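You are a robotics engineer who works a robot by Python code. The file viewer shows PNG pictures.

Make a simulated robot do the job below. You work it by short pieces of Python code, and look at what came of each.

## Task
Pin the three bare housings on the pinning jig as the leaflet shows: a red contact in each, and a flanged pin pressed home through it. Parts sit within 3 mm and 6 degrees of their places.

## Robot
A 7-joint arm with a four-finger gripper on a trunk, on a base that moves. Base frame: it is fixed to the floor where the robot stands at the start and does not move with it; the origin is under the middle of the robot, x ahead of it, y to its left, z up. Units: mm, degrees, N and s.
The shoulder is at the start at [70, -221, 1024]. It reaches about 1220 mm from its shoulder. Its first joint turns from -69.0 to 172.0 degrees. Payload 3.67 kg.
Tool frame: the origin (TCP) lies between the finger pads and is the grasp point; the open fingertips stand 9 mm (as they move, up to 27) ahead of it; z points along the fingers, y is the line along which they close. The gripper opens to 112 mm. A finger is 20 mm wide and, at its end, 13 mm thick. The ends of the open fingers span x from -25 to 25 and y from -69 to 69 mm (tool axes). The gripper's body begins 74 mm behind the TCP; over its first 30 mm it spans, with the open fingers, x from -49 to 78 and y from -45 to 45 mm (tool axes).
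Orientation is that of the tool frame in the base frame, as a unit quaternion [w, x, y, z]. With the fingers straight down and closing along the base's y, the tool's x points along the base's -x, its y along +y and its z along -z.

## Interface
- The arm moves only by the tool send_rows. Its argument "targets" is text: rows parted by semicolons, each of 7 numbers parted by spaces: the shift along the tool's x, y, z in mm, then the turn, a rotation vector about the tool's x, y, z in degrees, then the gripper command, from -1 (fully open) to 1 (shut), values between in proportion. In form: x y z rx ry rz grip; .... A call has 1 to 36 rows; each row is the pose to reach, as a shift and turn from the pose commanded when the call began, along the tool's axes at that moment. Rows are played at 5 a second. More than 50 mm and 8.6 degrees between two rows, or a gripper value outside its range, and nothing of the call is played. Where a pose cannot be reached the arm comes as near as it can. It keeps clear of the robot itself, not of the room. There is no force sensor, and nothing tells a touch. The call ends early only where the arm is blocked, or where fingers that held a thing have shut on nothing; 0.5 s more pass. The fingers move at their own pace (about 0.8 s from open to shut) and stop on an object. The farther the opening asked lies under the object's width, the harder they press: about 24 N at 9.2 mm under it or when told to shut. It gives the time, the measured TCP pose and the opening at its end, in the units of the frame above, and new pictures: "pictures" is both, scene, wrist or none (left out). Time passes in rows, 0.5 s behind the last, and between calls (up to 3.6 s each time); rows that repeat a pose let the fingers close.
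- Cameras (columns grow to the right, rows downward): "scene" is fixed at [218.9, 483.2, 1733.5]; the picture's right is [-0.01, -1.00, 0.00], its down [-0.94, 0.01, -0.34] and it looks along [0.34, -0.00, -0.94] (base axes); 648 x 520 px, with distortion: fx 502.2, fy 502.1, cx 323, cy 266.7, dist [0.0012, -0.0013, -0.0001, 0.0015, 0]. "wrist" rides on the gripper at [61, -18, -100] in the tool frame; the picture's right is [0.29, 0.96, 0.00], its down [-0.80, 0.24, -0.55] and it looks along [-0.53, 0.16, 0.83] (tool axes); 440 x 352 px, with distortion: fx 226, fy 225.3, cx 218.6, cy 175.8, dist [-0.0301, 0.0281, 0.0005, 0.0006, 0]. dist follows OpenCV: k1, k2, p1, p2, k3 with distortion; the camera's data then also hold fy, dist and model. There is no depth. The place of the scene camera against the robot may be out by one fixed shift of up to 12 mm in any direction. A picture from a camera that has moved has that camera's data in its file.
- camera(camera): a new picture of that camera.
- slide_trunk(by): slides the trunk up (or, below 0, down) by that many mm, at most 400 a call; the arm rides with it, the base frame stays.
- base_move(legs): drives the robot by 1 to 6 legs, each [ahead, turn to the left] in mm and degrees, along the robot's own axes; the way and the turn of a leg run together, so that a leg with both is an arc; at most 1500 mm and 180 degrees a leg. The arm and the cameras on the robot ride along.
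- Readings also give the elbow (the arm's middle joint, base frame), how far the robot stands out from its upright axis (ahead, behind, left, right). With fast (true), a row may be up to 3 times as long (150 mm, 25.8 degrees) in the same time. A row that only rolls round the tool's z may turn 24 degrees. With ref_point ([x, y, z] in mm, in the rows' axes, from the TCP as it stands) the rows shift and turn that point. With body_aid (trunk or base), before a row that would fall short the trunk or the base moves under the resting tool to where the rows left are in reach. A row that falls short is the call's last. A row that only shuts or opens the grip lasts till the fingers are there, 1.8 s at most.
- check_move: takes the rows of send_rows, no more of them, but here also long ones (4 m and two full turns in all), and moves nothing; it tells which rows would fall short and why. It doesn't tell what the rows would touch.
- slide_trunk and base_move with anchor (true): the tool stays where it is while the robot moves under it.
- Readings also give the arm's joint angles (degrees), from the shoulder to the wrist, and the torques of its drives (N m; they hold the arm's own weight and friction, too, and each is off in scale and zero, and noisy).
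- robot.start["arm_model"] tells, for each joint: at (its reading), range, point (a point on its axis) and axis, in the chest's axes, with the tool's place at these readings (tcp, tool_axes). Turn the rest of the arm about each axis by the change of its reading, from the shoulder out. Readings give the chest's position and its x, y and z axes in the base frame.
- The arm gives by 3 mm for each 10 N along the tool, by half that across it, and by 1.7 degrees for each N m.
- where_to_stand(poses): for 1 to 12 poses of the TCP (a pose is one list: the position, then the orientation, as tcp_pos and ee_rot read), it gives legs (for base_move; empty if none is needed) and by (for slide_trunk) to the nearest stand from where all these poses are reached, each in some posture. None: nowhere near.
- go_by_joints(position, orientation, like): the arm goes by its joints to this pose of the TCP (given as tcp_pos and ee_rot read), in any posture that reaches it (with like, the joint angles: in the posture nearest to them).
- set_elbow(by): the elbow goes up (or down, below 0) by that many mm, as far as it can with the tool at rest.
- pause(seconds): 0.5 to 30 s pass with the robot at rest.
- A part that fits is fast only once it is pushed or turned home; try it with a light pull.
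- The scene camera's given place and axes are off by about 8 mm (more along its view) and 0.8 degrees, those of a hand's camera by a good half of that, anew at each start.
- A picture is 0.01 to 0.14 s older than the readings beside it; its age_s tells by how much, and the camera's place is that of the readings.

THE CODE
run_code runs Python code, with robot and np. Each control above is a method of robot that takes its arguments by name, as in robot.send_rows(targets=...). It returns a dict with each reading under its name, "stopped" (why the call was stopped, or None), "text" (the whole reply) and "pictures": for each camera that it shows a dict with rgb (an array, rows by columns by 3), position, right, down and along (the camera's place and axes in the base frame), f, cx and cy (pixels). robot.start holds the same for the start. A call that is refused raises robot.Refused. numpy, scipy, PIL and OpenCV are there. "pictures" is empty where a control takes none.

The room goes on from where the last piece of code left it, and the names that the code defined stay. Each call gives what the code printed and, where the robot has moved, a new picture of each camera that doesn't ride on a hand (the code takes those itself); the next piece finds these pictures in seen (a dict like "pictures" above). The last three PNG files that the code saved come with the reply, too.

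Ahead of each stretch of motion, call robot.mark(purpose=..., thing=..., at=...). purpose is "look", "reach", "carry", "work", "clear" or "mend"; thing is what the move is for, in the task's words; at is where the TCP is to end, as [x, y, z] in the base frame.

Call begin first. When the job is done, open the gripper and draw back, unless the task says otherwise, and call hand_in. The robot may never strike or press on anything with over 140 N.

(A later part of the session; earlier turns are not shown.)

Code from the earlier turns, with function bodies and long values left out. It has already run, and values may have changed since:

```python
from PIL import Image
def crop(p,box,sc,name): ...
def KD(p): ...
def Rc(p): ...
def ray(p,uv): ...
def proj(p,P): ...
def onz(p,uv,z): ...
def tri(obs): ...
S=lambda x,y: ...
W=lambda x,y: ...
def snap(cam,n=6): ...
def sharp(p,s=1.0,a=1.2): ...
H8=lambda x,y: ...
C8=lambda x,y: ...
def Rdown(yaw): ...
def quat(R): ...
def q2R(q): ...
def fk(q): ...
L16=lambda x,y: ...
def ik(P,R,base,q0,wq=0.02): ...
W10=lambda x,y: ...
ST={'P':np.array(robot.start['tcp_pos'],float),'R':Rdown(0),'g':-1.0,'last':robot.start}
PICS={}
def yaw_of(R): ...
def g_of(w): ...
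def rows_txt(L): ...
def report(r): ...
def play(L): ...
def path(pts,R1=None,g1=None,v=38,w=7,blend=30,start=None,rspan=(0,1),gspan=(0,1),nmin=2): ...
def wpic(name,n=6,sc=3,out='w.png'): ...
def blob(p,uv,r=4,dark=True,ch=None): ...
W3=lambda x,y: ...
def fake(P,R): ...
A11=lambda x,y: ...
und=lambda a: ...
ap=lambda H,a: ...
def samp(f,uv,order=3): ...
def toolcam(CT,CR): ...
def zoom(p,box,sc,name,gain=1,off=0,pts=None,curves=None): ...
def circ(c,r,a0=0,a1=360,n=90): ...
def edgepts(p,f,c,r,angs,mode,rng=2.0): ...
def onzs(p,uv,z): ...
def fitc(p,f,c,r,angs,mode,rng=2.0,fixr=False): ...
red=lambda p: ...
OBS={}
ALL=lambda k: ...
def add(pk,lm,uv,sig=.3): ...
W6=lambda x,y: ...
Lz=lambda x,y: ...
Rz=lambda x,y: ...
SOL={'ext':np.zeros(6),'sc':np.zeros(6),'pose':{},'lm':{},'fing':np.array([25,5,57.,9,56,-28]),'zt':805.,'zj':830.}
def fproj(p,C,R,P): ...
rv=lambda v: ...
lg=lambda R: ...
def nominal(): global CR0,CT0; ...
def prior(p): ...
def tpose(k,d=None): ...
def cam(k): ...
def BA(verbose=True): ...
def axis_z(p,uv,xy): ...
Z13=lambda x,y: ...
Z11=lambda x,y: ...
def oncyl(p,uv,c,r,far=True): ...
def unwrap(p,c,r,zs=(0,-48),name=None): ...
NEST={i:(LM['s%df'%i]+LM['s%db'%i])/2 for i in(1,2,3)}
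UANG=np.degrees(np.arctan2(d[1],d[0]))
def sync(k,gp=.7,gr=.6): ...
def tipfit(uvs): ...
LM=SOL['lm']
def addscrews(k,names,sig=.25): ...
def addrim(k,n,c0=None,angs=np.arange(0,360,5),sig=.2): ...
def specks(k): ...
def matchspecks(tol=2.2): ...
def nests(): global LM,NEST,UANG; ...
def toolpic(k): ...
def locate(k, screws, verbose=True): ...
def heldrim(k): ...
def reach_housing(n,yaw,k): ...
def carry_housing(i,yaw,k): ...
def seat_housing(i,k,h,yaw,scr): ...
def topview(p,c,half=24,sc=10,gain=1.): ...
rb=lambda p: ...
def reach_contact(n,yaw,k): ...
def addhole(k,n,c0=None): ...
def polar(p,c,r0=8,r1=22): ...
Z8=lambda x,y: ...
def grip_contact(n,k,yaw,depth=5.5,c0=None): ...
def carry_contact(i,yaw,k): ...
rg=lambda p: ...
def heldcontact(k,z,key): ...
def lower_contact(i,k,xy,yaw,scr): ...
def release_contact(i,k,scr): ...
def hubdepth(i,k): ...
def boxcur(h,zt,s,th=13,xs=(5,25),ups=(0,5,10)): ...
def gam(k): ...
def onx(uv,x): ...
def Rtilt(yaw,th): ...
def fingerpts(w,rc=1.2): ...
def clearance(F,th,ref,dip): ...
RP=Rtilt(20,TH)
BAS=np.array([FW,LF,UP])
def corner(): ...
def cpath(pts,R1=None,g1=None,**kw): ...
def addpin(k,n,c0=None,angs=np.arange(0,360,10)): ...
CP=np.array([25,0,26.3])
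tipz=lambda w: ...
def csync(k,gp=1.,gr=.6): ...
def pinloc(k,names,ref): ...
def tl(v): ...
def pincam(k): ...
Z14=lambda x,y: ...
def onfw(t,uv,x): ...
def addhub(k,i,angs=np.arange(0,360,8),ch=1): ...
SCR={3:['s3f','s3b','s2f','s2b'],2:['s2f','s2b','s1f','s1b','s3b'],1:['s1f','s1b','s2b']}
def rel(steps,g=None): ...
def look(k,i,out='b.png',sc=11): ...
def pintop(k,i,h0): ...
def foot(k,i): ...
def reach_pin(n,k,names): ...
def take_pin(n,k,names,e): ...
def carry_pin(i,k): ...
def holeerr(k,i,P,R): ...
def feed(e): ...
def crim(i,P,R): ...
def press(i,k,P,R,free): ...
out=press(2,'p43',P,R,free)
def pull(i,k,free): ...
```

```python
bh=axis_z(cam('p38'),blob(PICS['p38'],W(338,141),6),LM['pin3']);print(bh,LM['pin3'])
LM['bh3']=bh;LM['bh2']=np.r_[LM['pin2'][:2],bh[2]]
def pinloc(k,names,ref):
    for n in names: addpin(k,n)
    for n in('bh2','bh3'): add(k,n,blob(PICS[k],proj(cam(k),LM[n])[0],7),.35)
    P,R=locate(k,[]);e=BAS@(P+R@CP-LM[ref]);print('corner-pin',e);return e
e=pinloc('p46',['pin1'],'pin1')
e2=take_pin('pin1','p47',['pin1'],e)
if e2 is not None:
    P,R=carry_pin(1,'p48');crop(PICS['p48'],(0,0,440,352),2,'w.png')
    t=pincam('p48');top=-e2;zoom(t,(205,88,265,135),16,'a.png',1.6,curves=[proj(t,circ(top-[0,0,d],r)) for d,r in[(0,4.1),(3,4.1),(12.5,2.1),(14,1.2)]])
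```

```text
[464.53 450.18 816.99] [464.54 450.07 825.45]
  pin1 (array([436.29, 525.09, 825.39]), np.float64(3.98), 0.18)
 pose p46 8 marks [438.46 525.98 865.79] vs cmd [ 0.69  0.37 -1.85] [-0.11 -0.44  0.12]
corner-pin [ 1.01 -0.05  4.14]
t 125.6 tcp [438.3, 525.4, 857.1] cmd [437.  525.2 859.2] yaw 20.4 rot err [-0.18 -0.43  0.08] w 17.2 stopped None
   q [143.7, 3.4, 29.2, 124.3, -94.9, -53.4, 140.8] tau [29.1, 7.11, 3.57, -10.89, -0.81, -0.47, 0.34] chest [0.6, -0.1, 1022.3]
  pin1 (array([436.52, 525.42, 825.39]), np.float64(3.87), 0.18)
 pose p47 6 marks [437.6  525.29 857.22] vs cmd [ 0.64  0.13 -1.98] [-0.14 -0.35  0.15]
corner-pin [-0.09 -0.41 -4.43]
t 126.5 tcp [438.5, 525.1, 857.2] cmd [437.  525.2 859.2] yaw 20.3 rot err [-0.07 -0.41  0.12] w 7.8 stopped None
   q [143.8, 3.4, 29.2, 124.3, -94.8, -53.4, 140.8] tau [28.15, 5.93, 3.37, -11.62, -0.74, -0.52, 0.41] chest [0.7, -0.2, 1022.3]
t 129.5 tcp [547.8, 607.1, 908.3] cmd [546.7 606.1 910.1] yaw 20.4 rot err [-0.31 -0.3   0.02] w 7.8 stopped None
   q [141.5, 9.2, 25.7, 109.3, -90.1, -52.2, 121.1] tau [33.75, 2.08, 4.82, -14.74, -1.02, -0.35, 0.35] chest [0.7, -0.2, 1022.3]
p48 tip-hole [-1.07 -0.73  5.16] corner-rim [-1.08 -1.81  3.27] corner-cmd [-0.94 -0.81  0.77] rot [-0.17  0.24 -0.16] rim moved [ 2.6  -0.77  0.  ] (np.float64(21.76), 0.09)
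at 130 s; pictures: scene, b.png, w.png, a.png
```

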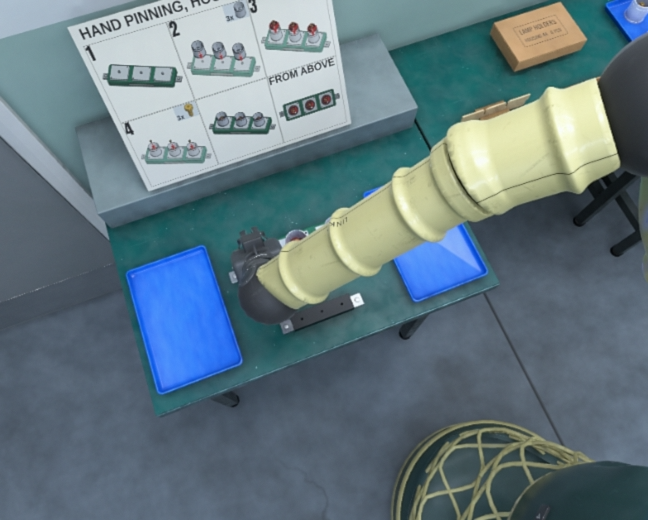

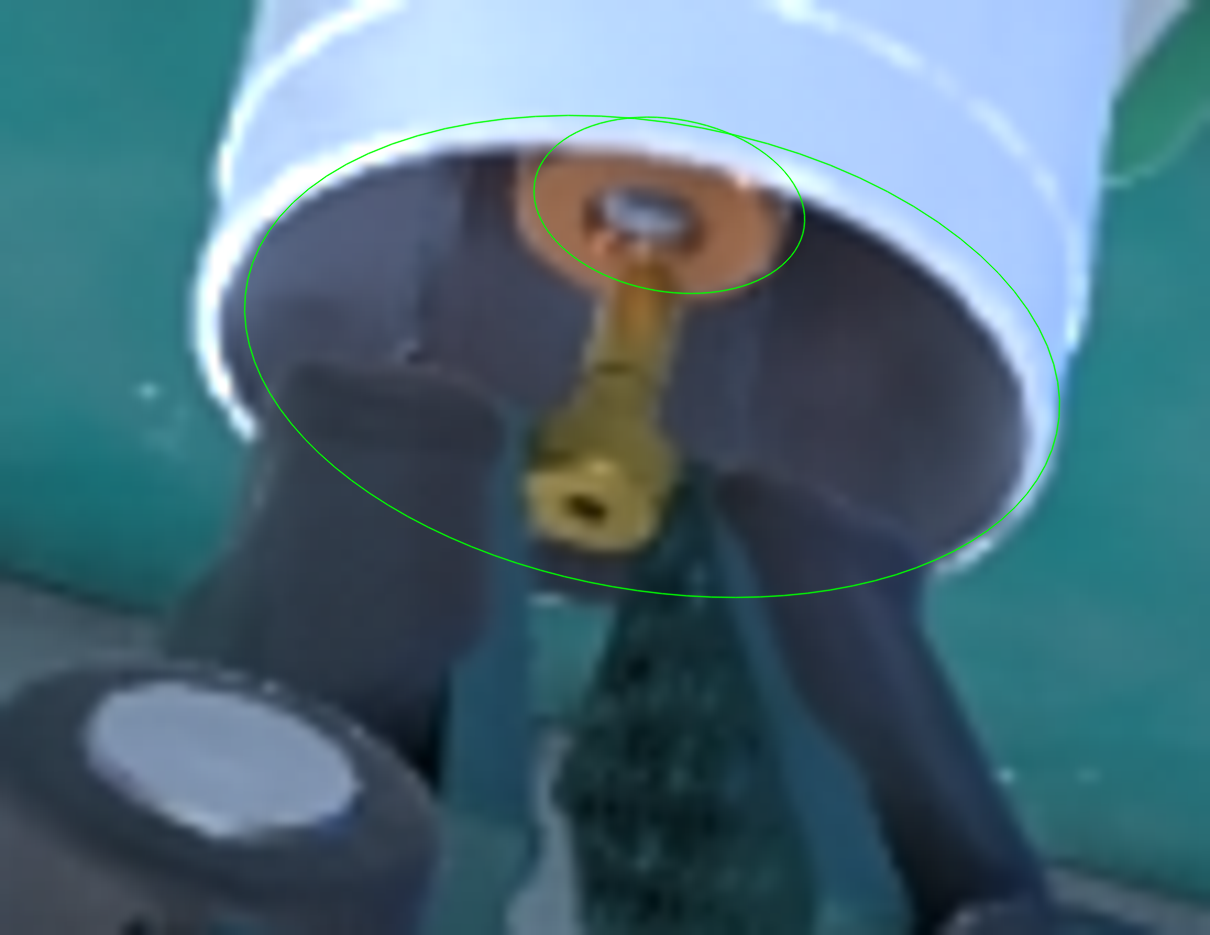

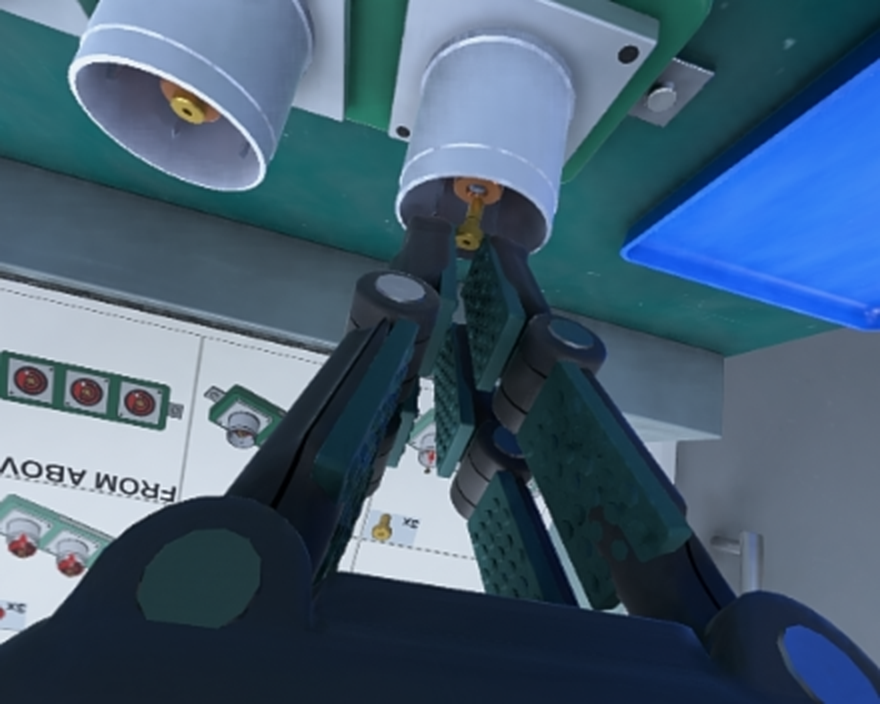

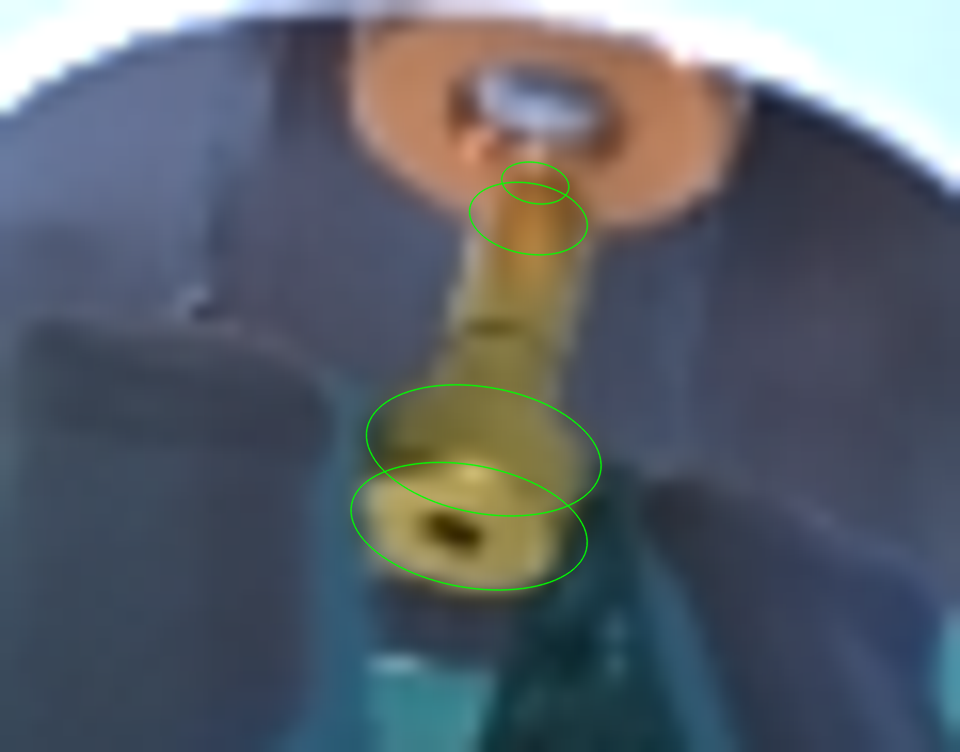

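```python
SCR[1]=['s1f','s1b'];SCR[2]=['s2f','s2b','s1b'];OBS.pop(('p48','s2b'));SOL['pose']['p48']=np.zeros(6)
TIP=tl([.05,.5,-9.55])
def look(k,i,out='b.png',sc=11,new=True):
    import io,contextlib
    p=wpic(k,n=12,out=None) if new else PICS[k]
    with contextlib.redirect_stdout(io.StringIO()): P,R=locate(k,SCR[i])
    c=cam(k);Kk,Oo=LM['K%d'%i],LM['O%d'%i]
    q=fitc(c,red(c),Oo,20.8,np.arange(110,300,4),'ridge',2)
    print(k,len([o for o in OBS if o[0]==k]),'tip-hole',BAS@(P+R@TIP-Kk),'corner-rim',BAS@(P+R@CP-Oo),'corner-cmd',BAS@(P+R@CP-corner()),'rot',BAS@lg(R@RP.T),'rim moved',BAS@(q[0]-Oo),q[1:3])
    if out: zoom(p,(180,75,290,160),sc,out,1.3,curves=[proj(c,circ(Kk,7.15)),proj(c,circ(Oo,20.85))])
    return P,R
P,R=look('p48',1,new=False);e=holeerr('p48',1,P,R);foot('p48',1)
for k in('p43b','p44b','p45'):
    OBS.pop((k,'s3b'),None);OBS.pop((k,'s1f'),None);SOL['pose'][k]=np.zeros(6);look(k,2,None,new=False);foot(k,2)
```

```text
p48 5 tip-hole [1.15 0.63 2.01] corner-rim [ 0.91 -0.38  0.67] corner-cmd [ 1.05  0.63 -1.83] rot [-0.28 -0.26  0.11] rim moved [ 0.27 -0.12  0.  ] (np.float64(20.92), 0.07)
 hub seen [-0.08  0.03  0.  ] (np.float64(6.99), 0.07) err [1.19 0.6  2.01]
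 step,foot [array([ 0.53, -0.04, -0.33]), array([ 2.03,  0.14, -2.48])]
p43b 5 tip-hole [ 1.31  0.32 -7.82] corner-rim [ 1.    0.08 -9.12] corner-cmd [  1.64 -76.05 -11.65] rot [ 0.15 -0.18  0.09] rim moved [0.1  0.03 0.  ] (np.float64(20.89), 0.07)
 step,foot [array([ 0.19, -0.08,  0.01]), array([ 0.99,  0.13, -0.97])]
p44b 4 tip-hole [ 1.53 -0.06 -8.69] corner-rim [ 1.26 -0.3  -9.99] corner-cmd [  1.9  -76.43 -12.52] rot [0.18 0.   0.12] rim moved [ 0.63 -0.11  0.  ] (np.float64(21.07), 0.29)
 step,foot [array([ 0.17, -0.4 ,  0.4 ]), array([ 0.04, -0.39,  0.37])]
p45 4 tip-hole [0.49 0.69 5.77] corner-rim [0.22 0.44 4.47] corner-cmd [  0.86 -75.69   1.94] rot [0.21 0.07 0.1 ] rim moved [ 0.04 -0.72  0.  ] (np.float64(21.0), 0.06)
 step,foot [array([-0.38, -0.73,  0.16]), array([-1.12, -0.85,  1.06])]
at 130 s; pictures: b.png
```

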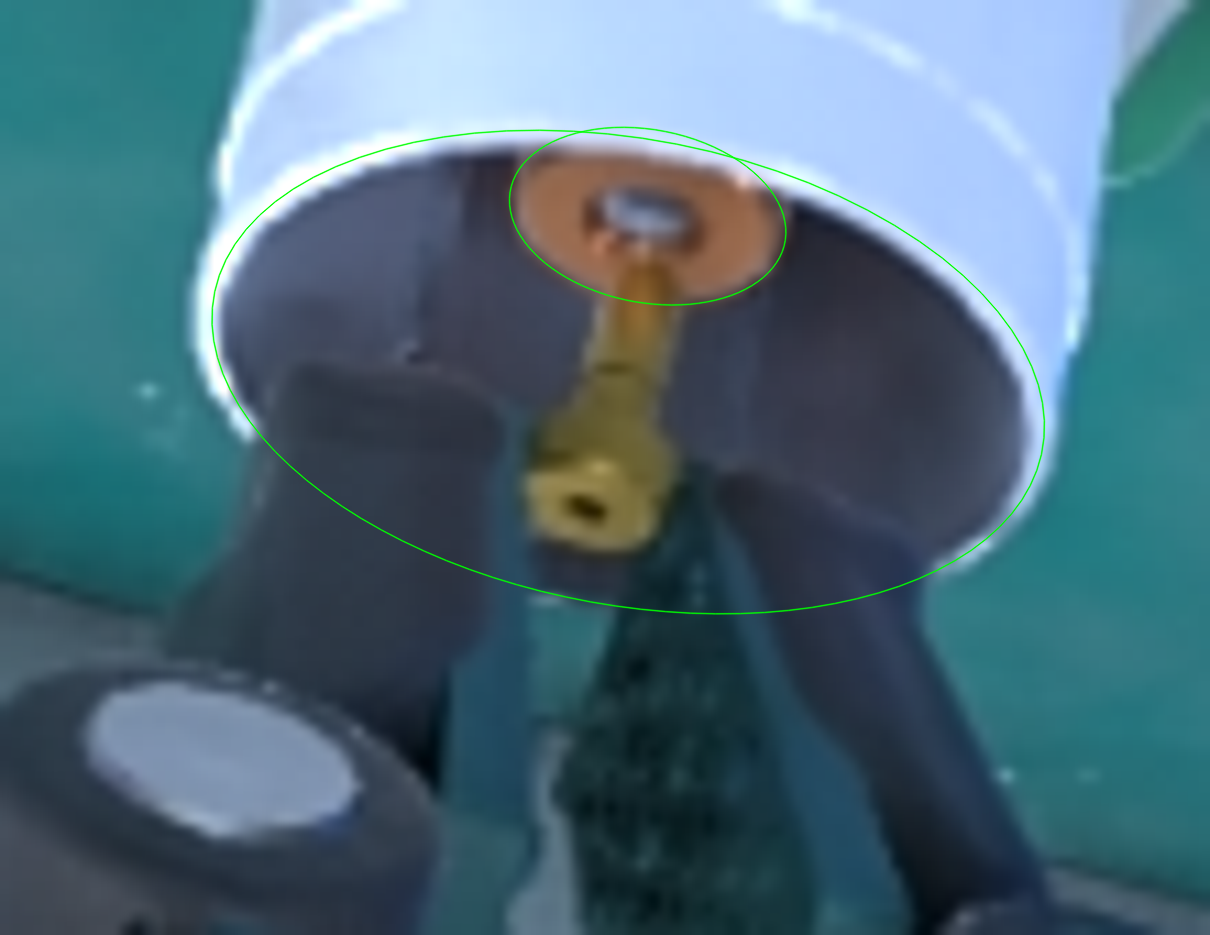

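```python
play(rel([(-1.0,-.35,-1.2)]));P,R=look('p49',1,'a.png',8);e=holeerr('p49',1,P,R)-[.1,.25,0]
if np.hypot(*e[:2])<1.1:
    free=BAS@(P+R@CP-corner());feed(e);P,R=look('p50',1);h=pintop('p50',1,8.5)
```

```text
t 130.1 tcp [545.9, 607.3, 908.0] cmd [545.9 605.4 908.9] yaw 20.4 rot err [-0.31 -0.3   0.02] w 7.8 stopped None
   q [141.5, 9.2, 25.7, 109.4, -90.1, -52.1, 121.3] tau [32.9, 2.32, 4.74, -15.95, -0.9, -0.43, 0.4] chest [0.7, -0.1, 1022.3]
p49 5 tip-hole [-0.08  0.56  1.52] corner-rim [-0.31 -0.44  0.18] corner-cmd [ 0.83  0.91 -1.12] rot [-0.3  -0.26  0.14] rim moved [ 0.32 -0.05  0.  ] (np.float64(20.91), 0.06)
 hub seen [-0.08  0.08  0.  ] (np.float64(7.06), 0.12) err [-0.04  0.48  1.52]
t 131.4 tcp [545.9, 606.8, 902.1] cmd [546.8 605.5 898.6] yaw 20.3 rot err [-0.07 -0.41  0.12] w 7.8 stopped None
   q [141.1, 8.9, 25.3, 109.6, -90.8, -51.6, 122.2] tau [28.13, 3.55, 3.3, -11.82, -0.21, 0.01, 0.4] chest [0.2, -0.5, 1022.4]
p50 4 tip-hole [ 0.05  0.22 -5.35] corner-rim [-0.19 -0.81 -6.69] corner-cmd [0.   0.78 2.32] rot [-0.17 -0.31  0.17] rim moved [ 0.19 -0.06  0.  ] (np.float64(21.01), 0.13)
pin top above hub [0.11 0.07 8.65] (np.float64(3.99), 0.36)
at 131 s; pictures: scene, a.png, b.png
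```

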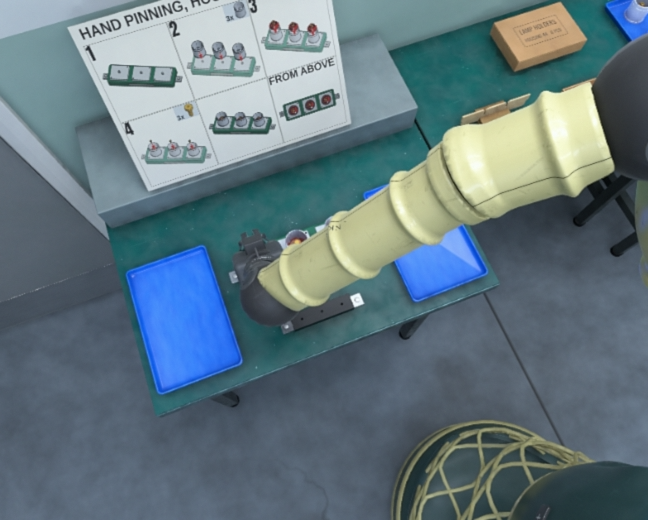

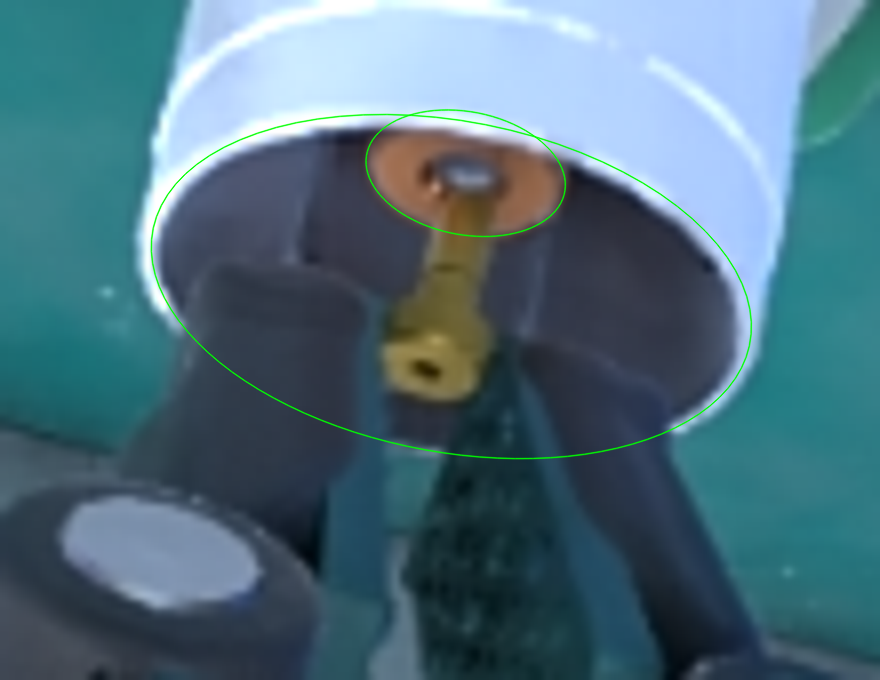

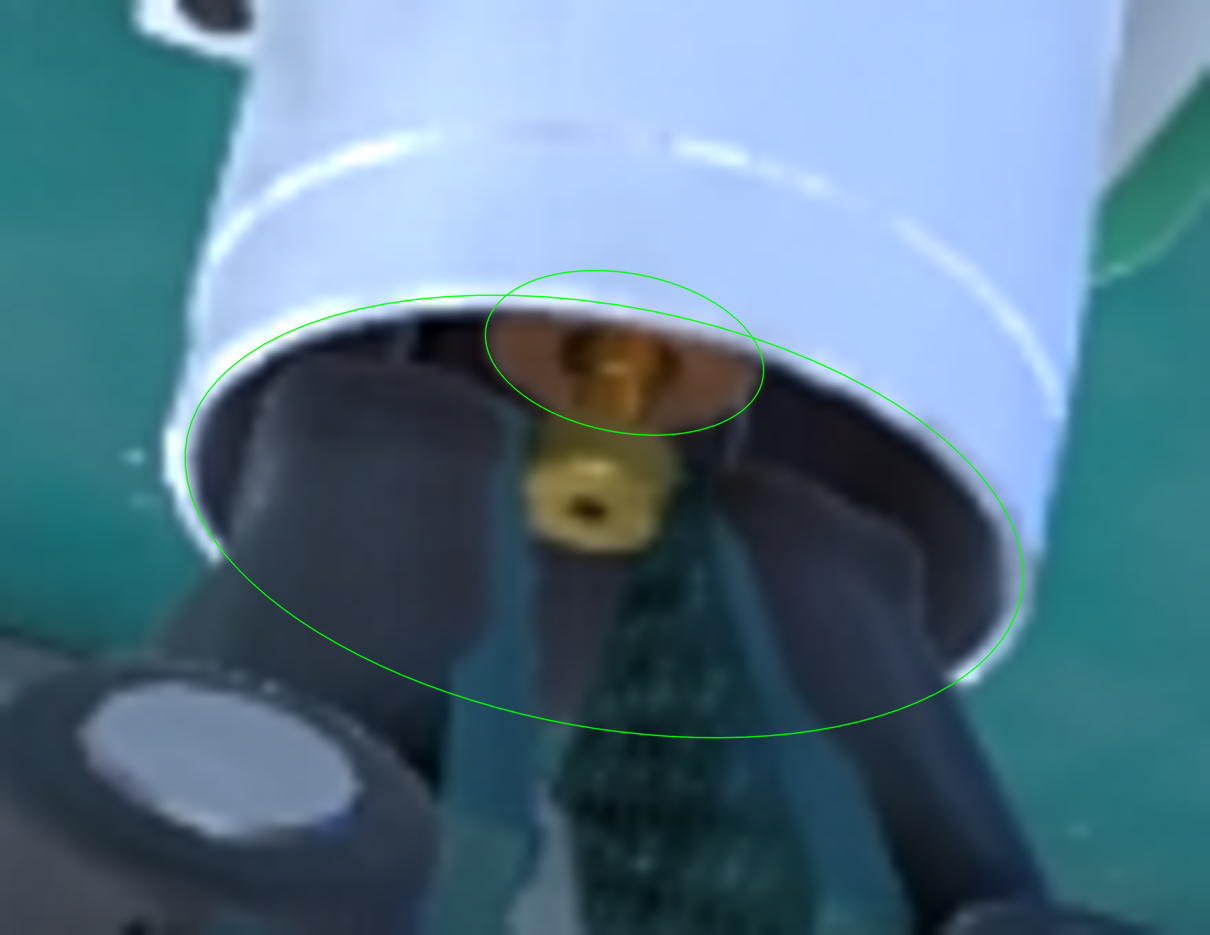

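```python
out=press(1,'p51',P,R,free)
```

```text
t 132.0 tcp [546.7, 605.6, 900.2] cmd [546.4 605.3 901.8] yaw 20.2 rot err [ 0.02 -0.29  0.16] w 10.7 stopped None
   q [141.2, 8.9, 25.3, 109.8, -90.9, -51.5, 122.4] tau [32.45, 2.42, 4.61, -15.57, -0.85, -0.42, 0.31] chest [0.5, 0.9, 1023.0]
t 133.1 tcp [547.4, 606.4, 906.6] cmd [546.4 605.3 908.2] yaw 20.3 rot err [-0.09 -0.31  0.12] w 0.0 stopped None
   q [141.4, 9.4, 25.8, 109.6, -90.5, -52.2, 121.5] tau [32.73, 1.81, 4.83, -15.37, -0.97, -0.28, 0.39] chest [0.3, 1.4, 1023.7]
p51 5 tip-hole [ 0.31 -0.13  0.81] corner-rim [ 0.1  -1.15 -0.53] corner-cmd [ 0.79  0.44 -1.05] rot [-0.19 -0.17  0.13] rim moved [-0.04 -0.25  0.  ] (np.float64(20.93), 0.07)
pin top above hub [ 0.13 -0.03  8.45] (np.float64(4.27), 0.19)
t 134.6 tcp [546.8, 606.4, 897.7] cmd [548.7 607.2 890.5] yaw 20.0 rot err [ 0.24 -0.1   0.12] w 0.0 stopped None
   q [140.7, 9.0, 25.3, 109.5, -91.3, -51.4, 122.7] tau [20.45, 1.41, 1.52, -5.44, 0.88, 0.9, 0.45] chest [-0.4, -0.8, 1023.8]
p51b 4 tip-hole [ 1.03  0.73 -7.72] corner-rim [ 0.79 -0.35 -9.06] corner-cmd [-1.31  0.29  8.09] rot [ 0.15 -0.26  0.14] rim moved [-0.42 -0.39  0.  ] (np.float64(20.85), 0.12)
at 135 s; pictures: scene, a.png, b.png
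```

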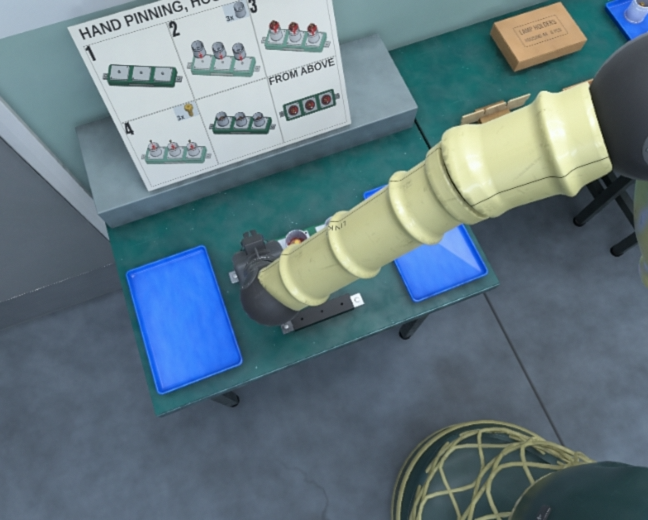

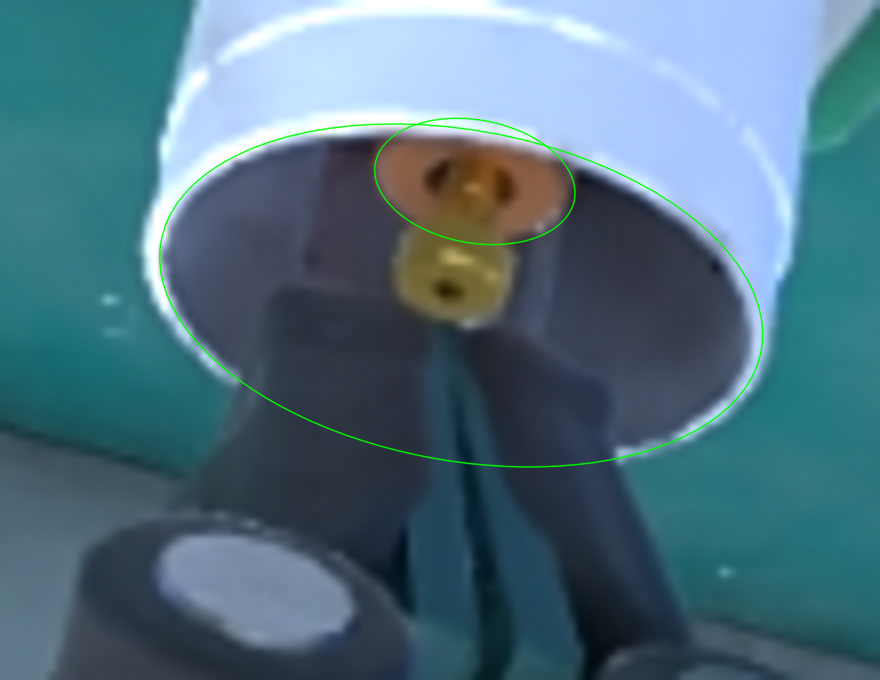

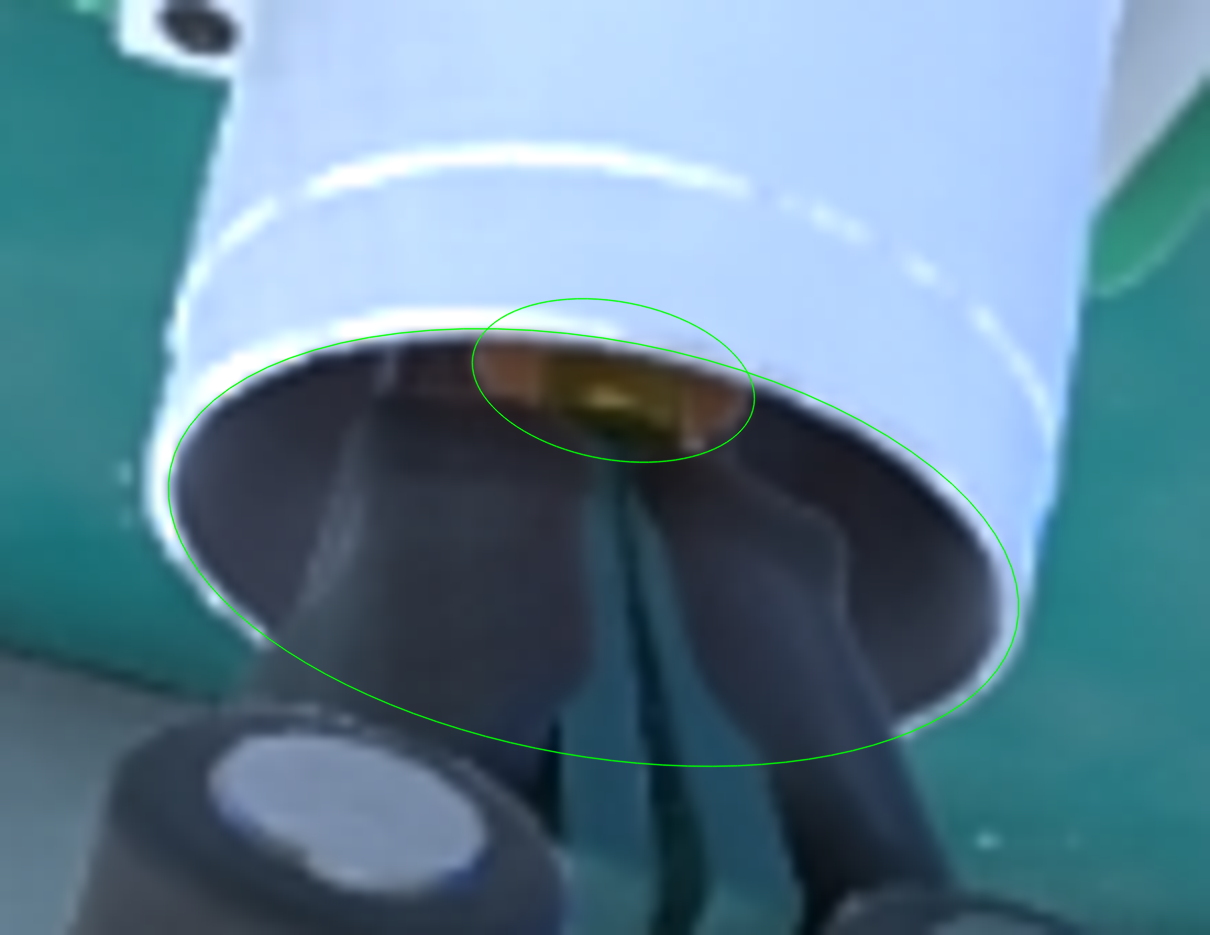

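```python
free=out[2];i=1;k='p52'
c=BAS@(corner()-LM['O1'])+free;x,y,z=np.array([.4,-.5,0])-c
robot.mark(purpose='work',thing='flanged pin',at=(LM['O1']-[0,0,9]-RP@CP).tolist())
play(rel([(x/2,y/2,(z-7.6)/2),(x,y,z-7.6),(x,y,z-7.6),(x,y,z-7.6,10.3),(x,y,z-9.3,10.3),(x,y,z-11.2,10.3)]))
P,R=look(k,i,'a.png',8);h=pintop(k,i,3);c=crim(i,P,R);foot(k,i)
if c[2]<-9.9 and abs(c[0]-.4)<1 and abs(h-3)<.7:
    play(rel([(0,0,0,5)]))
    if ST['last']['grip_width']>7:
        play(rel([(0,0,1.6),(0,0,3.2)]));P,R=look(k+'b',i);pintop(k+'b',i,4.8);foot(k+'b',i)
```

```text
t 136.4 tcp [547.6, 606.3, 897.3] cmd [546.4 606.  897.5] yaw 20.3 rot err [-0.12 -0.16  0.11] w 9.8 stopped None
   q [140.6, 9.2, 25.5, 109.6, -91.5, -51.8, 122.7] tau [32.89, 2.46, 4.52, -13.9, -0.85, -0.26, 0.37] chest [0.9, -0.9, 1024.7]
p52 3 tip-hole [ 0.86  0.01 -9.13] corner-rim [  0.65  -1.04 -10.47] corner-cmd [ 1.04 -0.1  -0.32] rot [-0.06 -0.16  0.2 ] rim moved [-0.52 -0.19  0.  ] (np.float64(20.99), 0.3)
pin top above hub [0.08 0.2  3.01] (np.float64(3.74), 0.06)
 step,foot [array([ 0.66, -0.16, -0.7 ]), array([ 0.28, -0.26, -0.74])]
t 137.2 tcp [547.4, 606.5, 897.4] cmd [546.4 606.  897.5] yaw 20.0 rot err [ 0.15 -0.22  0.08] w 7.9 stopped None
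   q [140.7, 9.2, 25.5, 109.7, -91.5, -51.7, 122.8] tau [32.55, 3.36, 4.03, -14.18, -0.68, -0.46, 0.32] chest [0.8, -0.8, 1024.7]
t 138.1 tcp [546.6, 606.6, 900.9] cmd [546.4 606.  900.7] yaw 20.1 rot err [ 0.05 -0.24  0.04] w 7.9 stopped None
   q [140.9, 9.2, 25.6, 109.6, -91.2, -51.8, 122.5] tau [32.93, 2.05, 4.64, -15.36, -1.02, -0.42, 0.4] chest [0.9, -0.8, 1024.6]
p52b 3 tip-hole [ 0.43  0.12 -6.45] corner-rim [ 0.21 -0.94 -7.79] corner-cmd [ 0.6   0.   -0.85] rot [ 0.02 -0.21  0.16] rim moved [ 4.28 -0.04  0.  ] (np.float64(21.89), 0.23)
pin top above hub [ 0.16 -0.21  5.54] (np.float64(3.82), 0.07)
 step,foot [array([-0.72, -1.12,  2.84]), array([-1.17, -0.67,  3.35])]
at 138 s; pictures: scene, a.png, b.png
```

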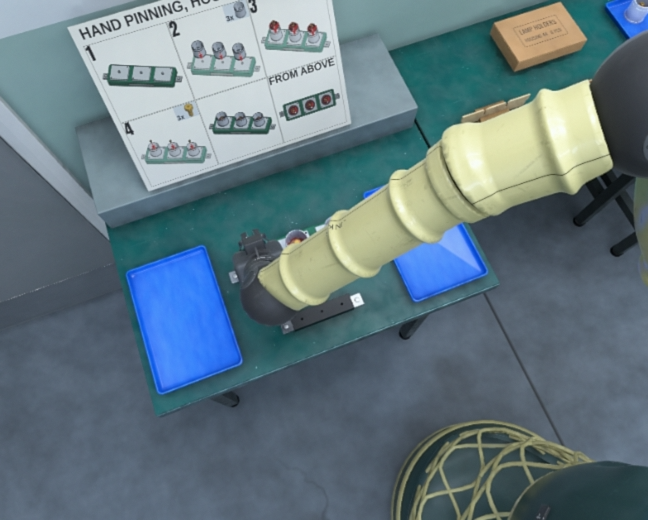

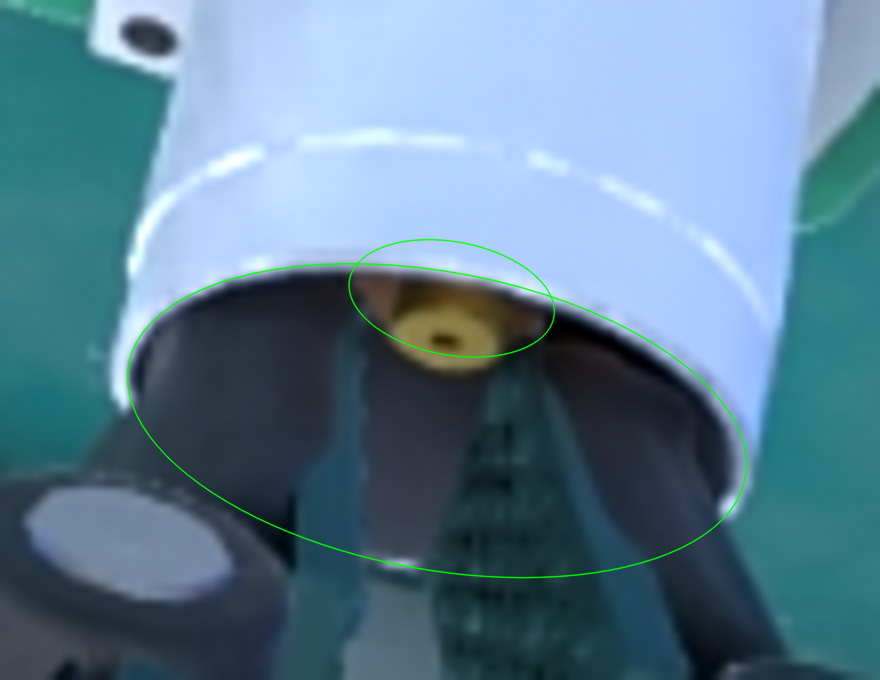

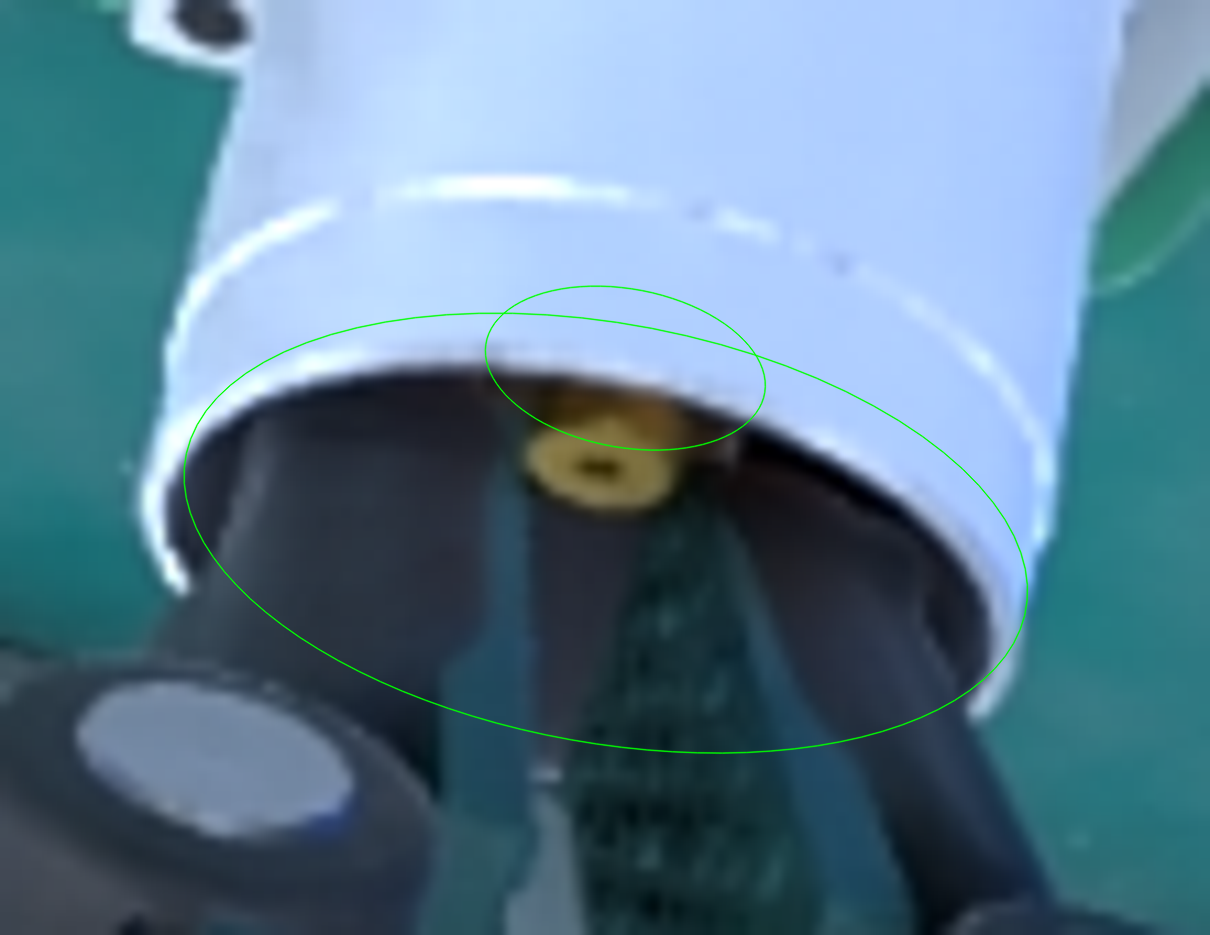

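```python
T=np.array([612,549,985.])
robot.mark(purpose='clear',thing='flanged pin',at=T.tolist())
L=rel([(0,.3,-1.6),(0,.4,-2.9),(0,.4,-2.9),(0,.4,-2.9,10.5),(0,.4,-2.9,10.5),(0,.4,1.5,10.5),(0,.4,12,10.5)])
L+=path([L[-1][0]+[0,0,45],T],Rdown(4),-1.0,start=L[-1],v=30,rspan=(.12,1),gspan=(.2,.9))
play(L);p=wpic('fin',n=16);P,R=locate('fin',['s1f','s2f','s3f','s2b','s1b']);c=cam('fin')
ims=[]
for i in(1,2,3):
    q=fitc(c,red(c),NEST[i]+[0,0,43.5],20.82,np.arange(0,360,5),'ridge',2);print(i,'rim',BAS@(q[0]-NEST[i]),q[1:3])
    m0=q[0]+[13.4*np.cos(np.radians(-135.3)),13.4*np.sin(np.radians(-135.3)),-10.9-14.8]
    m=onz(c,blob(c,proj(c,m0)[0],4.6,False,lambda f:np.minimum(f[...,2],f[...,1])),m0[2])-q[0];print('  mark',np.degrees(np.arctan2(m[1],m[0]))-UANG+90,np.hypot(*m[:2]))
    ims.append(np.array(Image.fromarray(topview(c,np.r_[q[0][:2],m0[2]],half=30,sc=8,gain=1.5)).rotate(-UANG,Image.BICUBIC)))
Image.fromarray(np.hstack(ims)).save('a.png')
```

```text
t 142.1 tcp [612.1, 549.4, 984.8] cmd [612. 549. 985.] yaw 4.4 rot err [ 0.13 -0.45  0.36] w 111.5 stopped None
   q [139.0, 32.5, 35.9, 93.9, -49.7, -70.4, 89.5] tau [33.36, -11.43, 9.93, -14.58, -0.07, 0.19, 0.4] chest [0.9, -0.9, 1024.7]
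  s1f [-0.3  -0.01] 2.32 0.06
  s2f [-0.2  -0.01] 2.34 0.06
  s3f [ 0.02 -0.03] 2.38 0.08
  s2b [ 0.01 -0.03] 2.36 0.06
  s1b [-0.25 -0.11] 2.37 0.08
 pose fin 12 marks [612.18 550.2  984.39] vs cmd [ 0.18  1.2  -0.61] [ 0.11 -0.44  0.38]
1 rim [-0.48 -0.34 43.5 ] (np.float64(20.86), 0.06)
  mark 27.89385880106913 15.931236692749367
2 rim [-0.54 -0.02 43.5 ] (np.float64(20.96), 0.06)
  mark 27.689298273384352 13.858719589192447
3 rim [ 0.34 -0.6  43.5 ] (np.float64(20.89), 0.06)
  mark 28.113371386473474 13.93367196857554
at 142 s; pictures: scene, w.png, a.png
```

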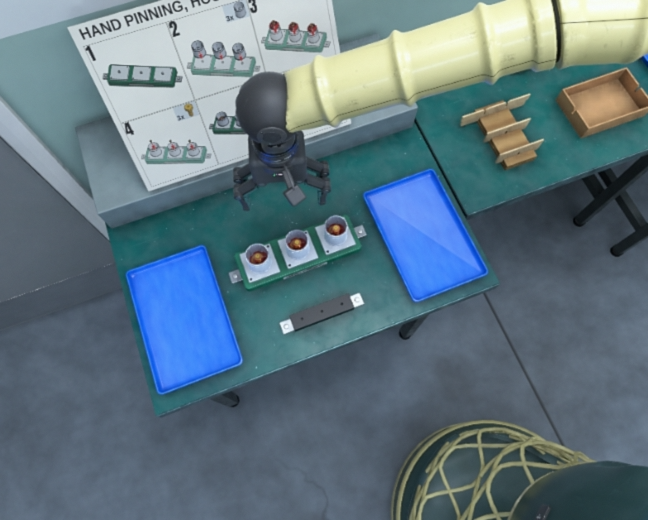

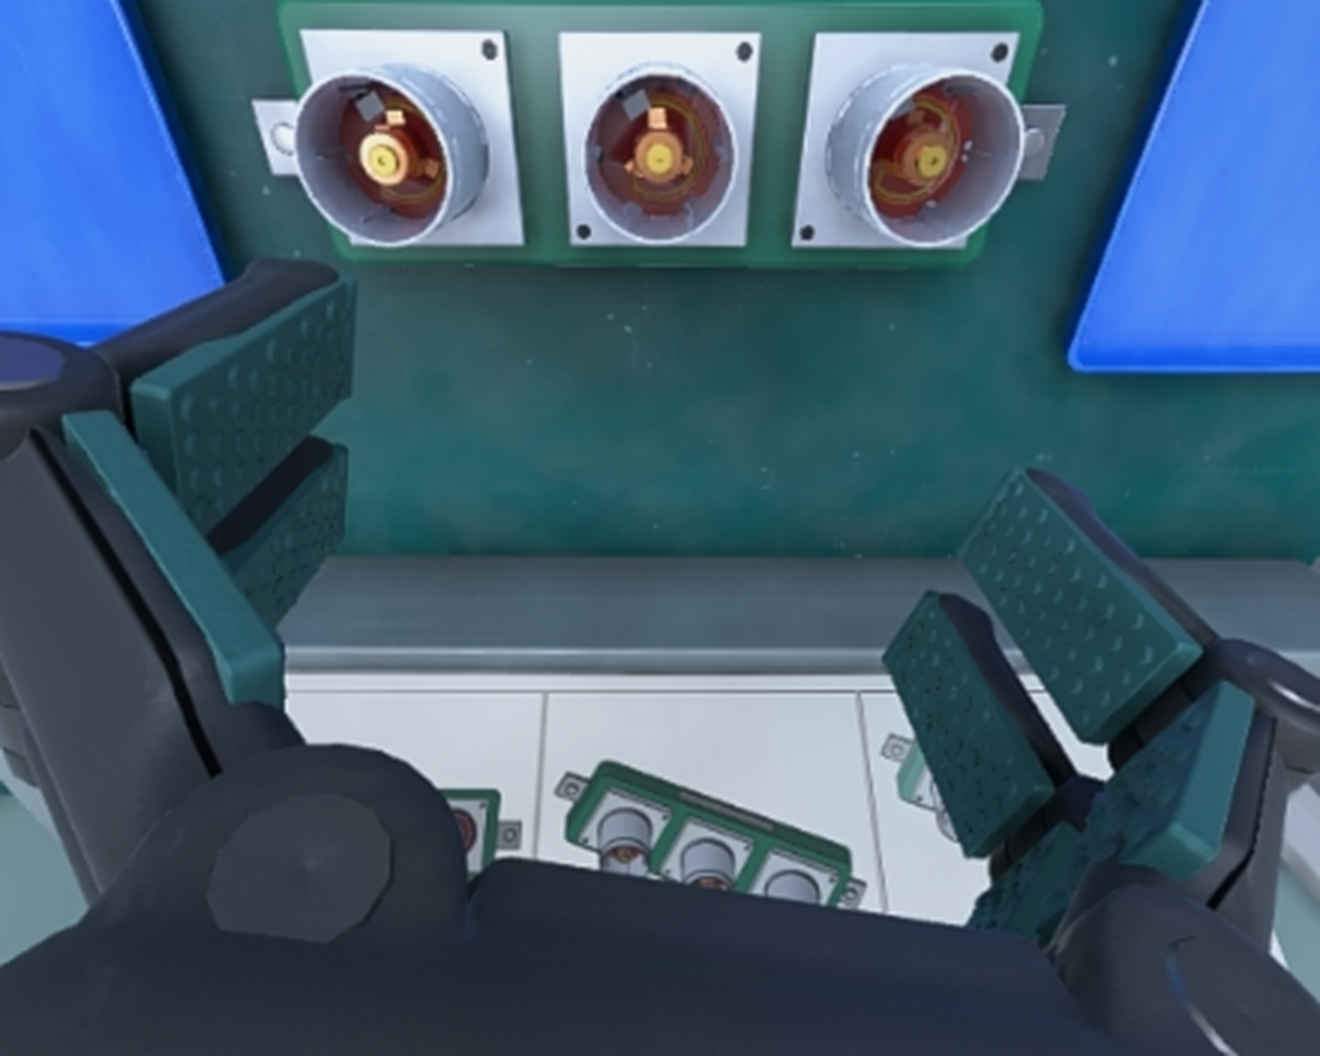

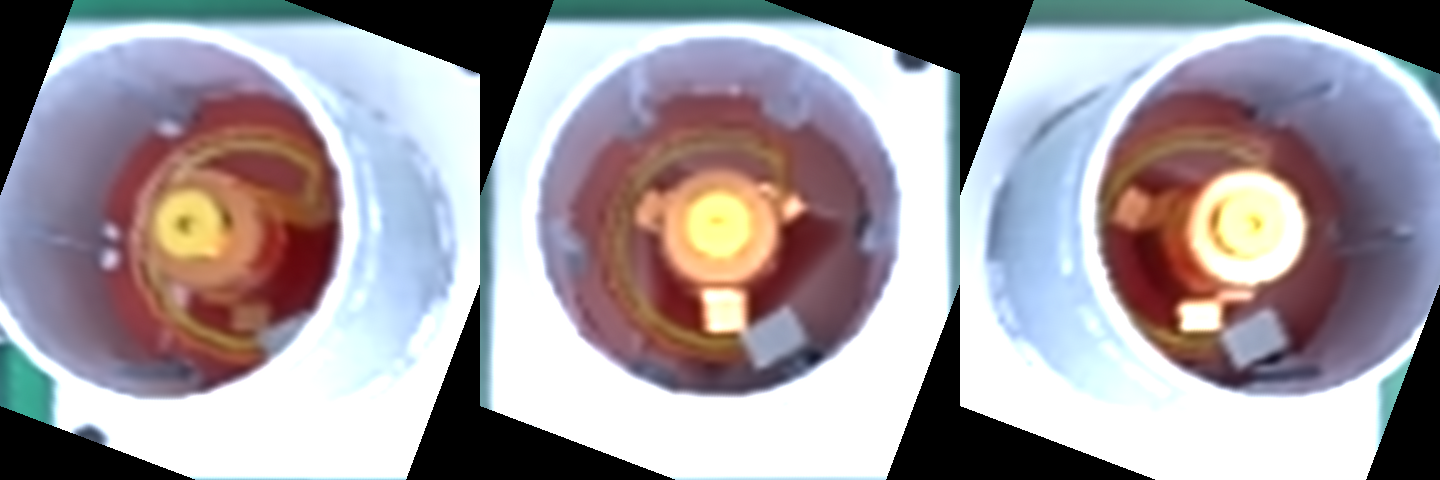

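```python
c=cam('fin');U=[];PO=[]
# height of the mark under the hub top and its angle to the key notch, from the tray pictures
Pm,_=tri([(cam('p1'),(110+577/9-.5,45+742/9-.5)),(cam('p8'),(5+286/14-.5,92+240/14-.5)),(cam('p16'),Z8(415,165))]);d=Pm-LM['c3'];print('mark',d,np.degrees(np.arctan2(d[1],d[0])),np.hypot(*d[:2]))
for i in(1,2,3):
    q=fitc(c,red(c),NEST[i]+[0,0,43.5],20.82,np.arange(0,360,5),'ridge',2,True)[0];print(i,'rim (free height)',BAS@(q-NEST[i]))
    q=fitc(c,red(c),NEST[i]+[0,0,43.5],20.82,np.arange(0,360,5),'ridge',2)[0]
    hub=fitc(c,red(c),q-[0,0,10.9],7.1,np.arange(0,360,6),'down',1.2);pin=fitc(c,c['f32'][...,1]-c['f32'][...,2],q-[0,0,7.9],4,np.arange(0,360,10),'down',1.2)
    print('  hub',BAS@(hub[0]-q),hub[1:3],'pin',BAS@(pin[0]-q),pin[1:3])
    U.append(unwrap(c,q,19.0,zs=(0,-32))[::2]);PO.append(np.clip(polar(c,np.r_[hub[0][:2],hub[0][2]+d[2]],5,19)*1.6,0,255).astype(np.uint8))
PO.append(polar(cam('p16'),LM['c3']+[0,0,d[2]],5,19))
Image.fromarray(np.vstack(U)).save('a.png');Image.fromarray(np.vstack(PO)).save('b.png')
zoom(gam('fin'),(190,15,250,88),13,'c.png',1.5,60)
```

```text
mark [-11.58  -7.05 -14.95] -148.6709973391293 13.558405638541313
1 rim (free height) [-0.53 -0.51 43.95]
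  hub [  0.31   0.23 -10.9 ] (np.float64(7.52), 0.37) pin [ 0.02 -0.01 -7.9 ] (np.float64(3.95), 0.12)
2 rim (free height) [-0.69 -0.02 44.87]
  hub [  0.1    0.01 -10.9 ] (np.float64(6.66), 0.14) pin [ 0.07  0.14 -7.9 ] (np.float64(3.69), 0.06)
3 rim (free height) [ 0.25 -0.33 44.25]
  hub [ -0.05  -0.61 -10.9 ] (np.float64(6.62), 0.06) pin [ 0.12 -0.11 -7.9 ] (np.float64(3.82), 0.06)
at 142 s; pictures: a.png, b.png, c.png
```

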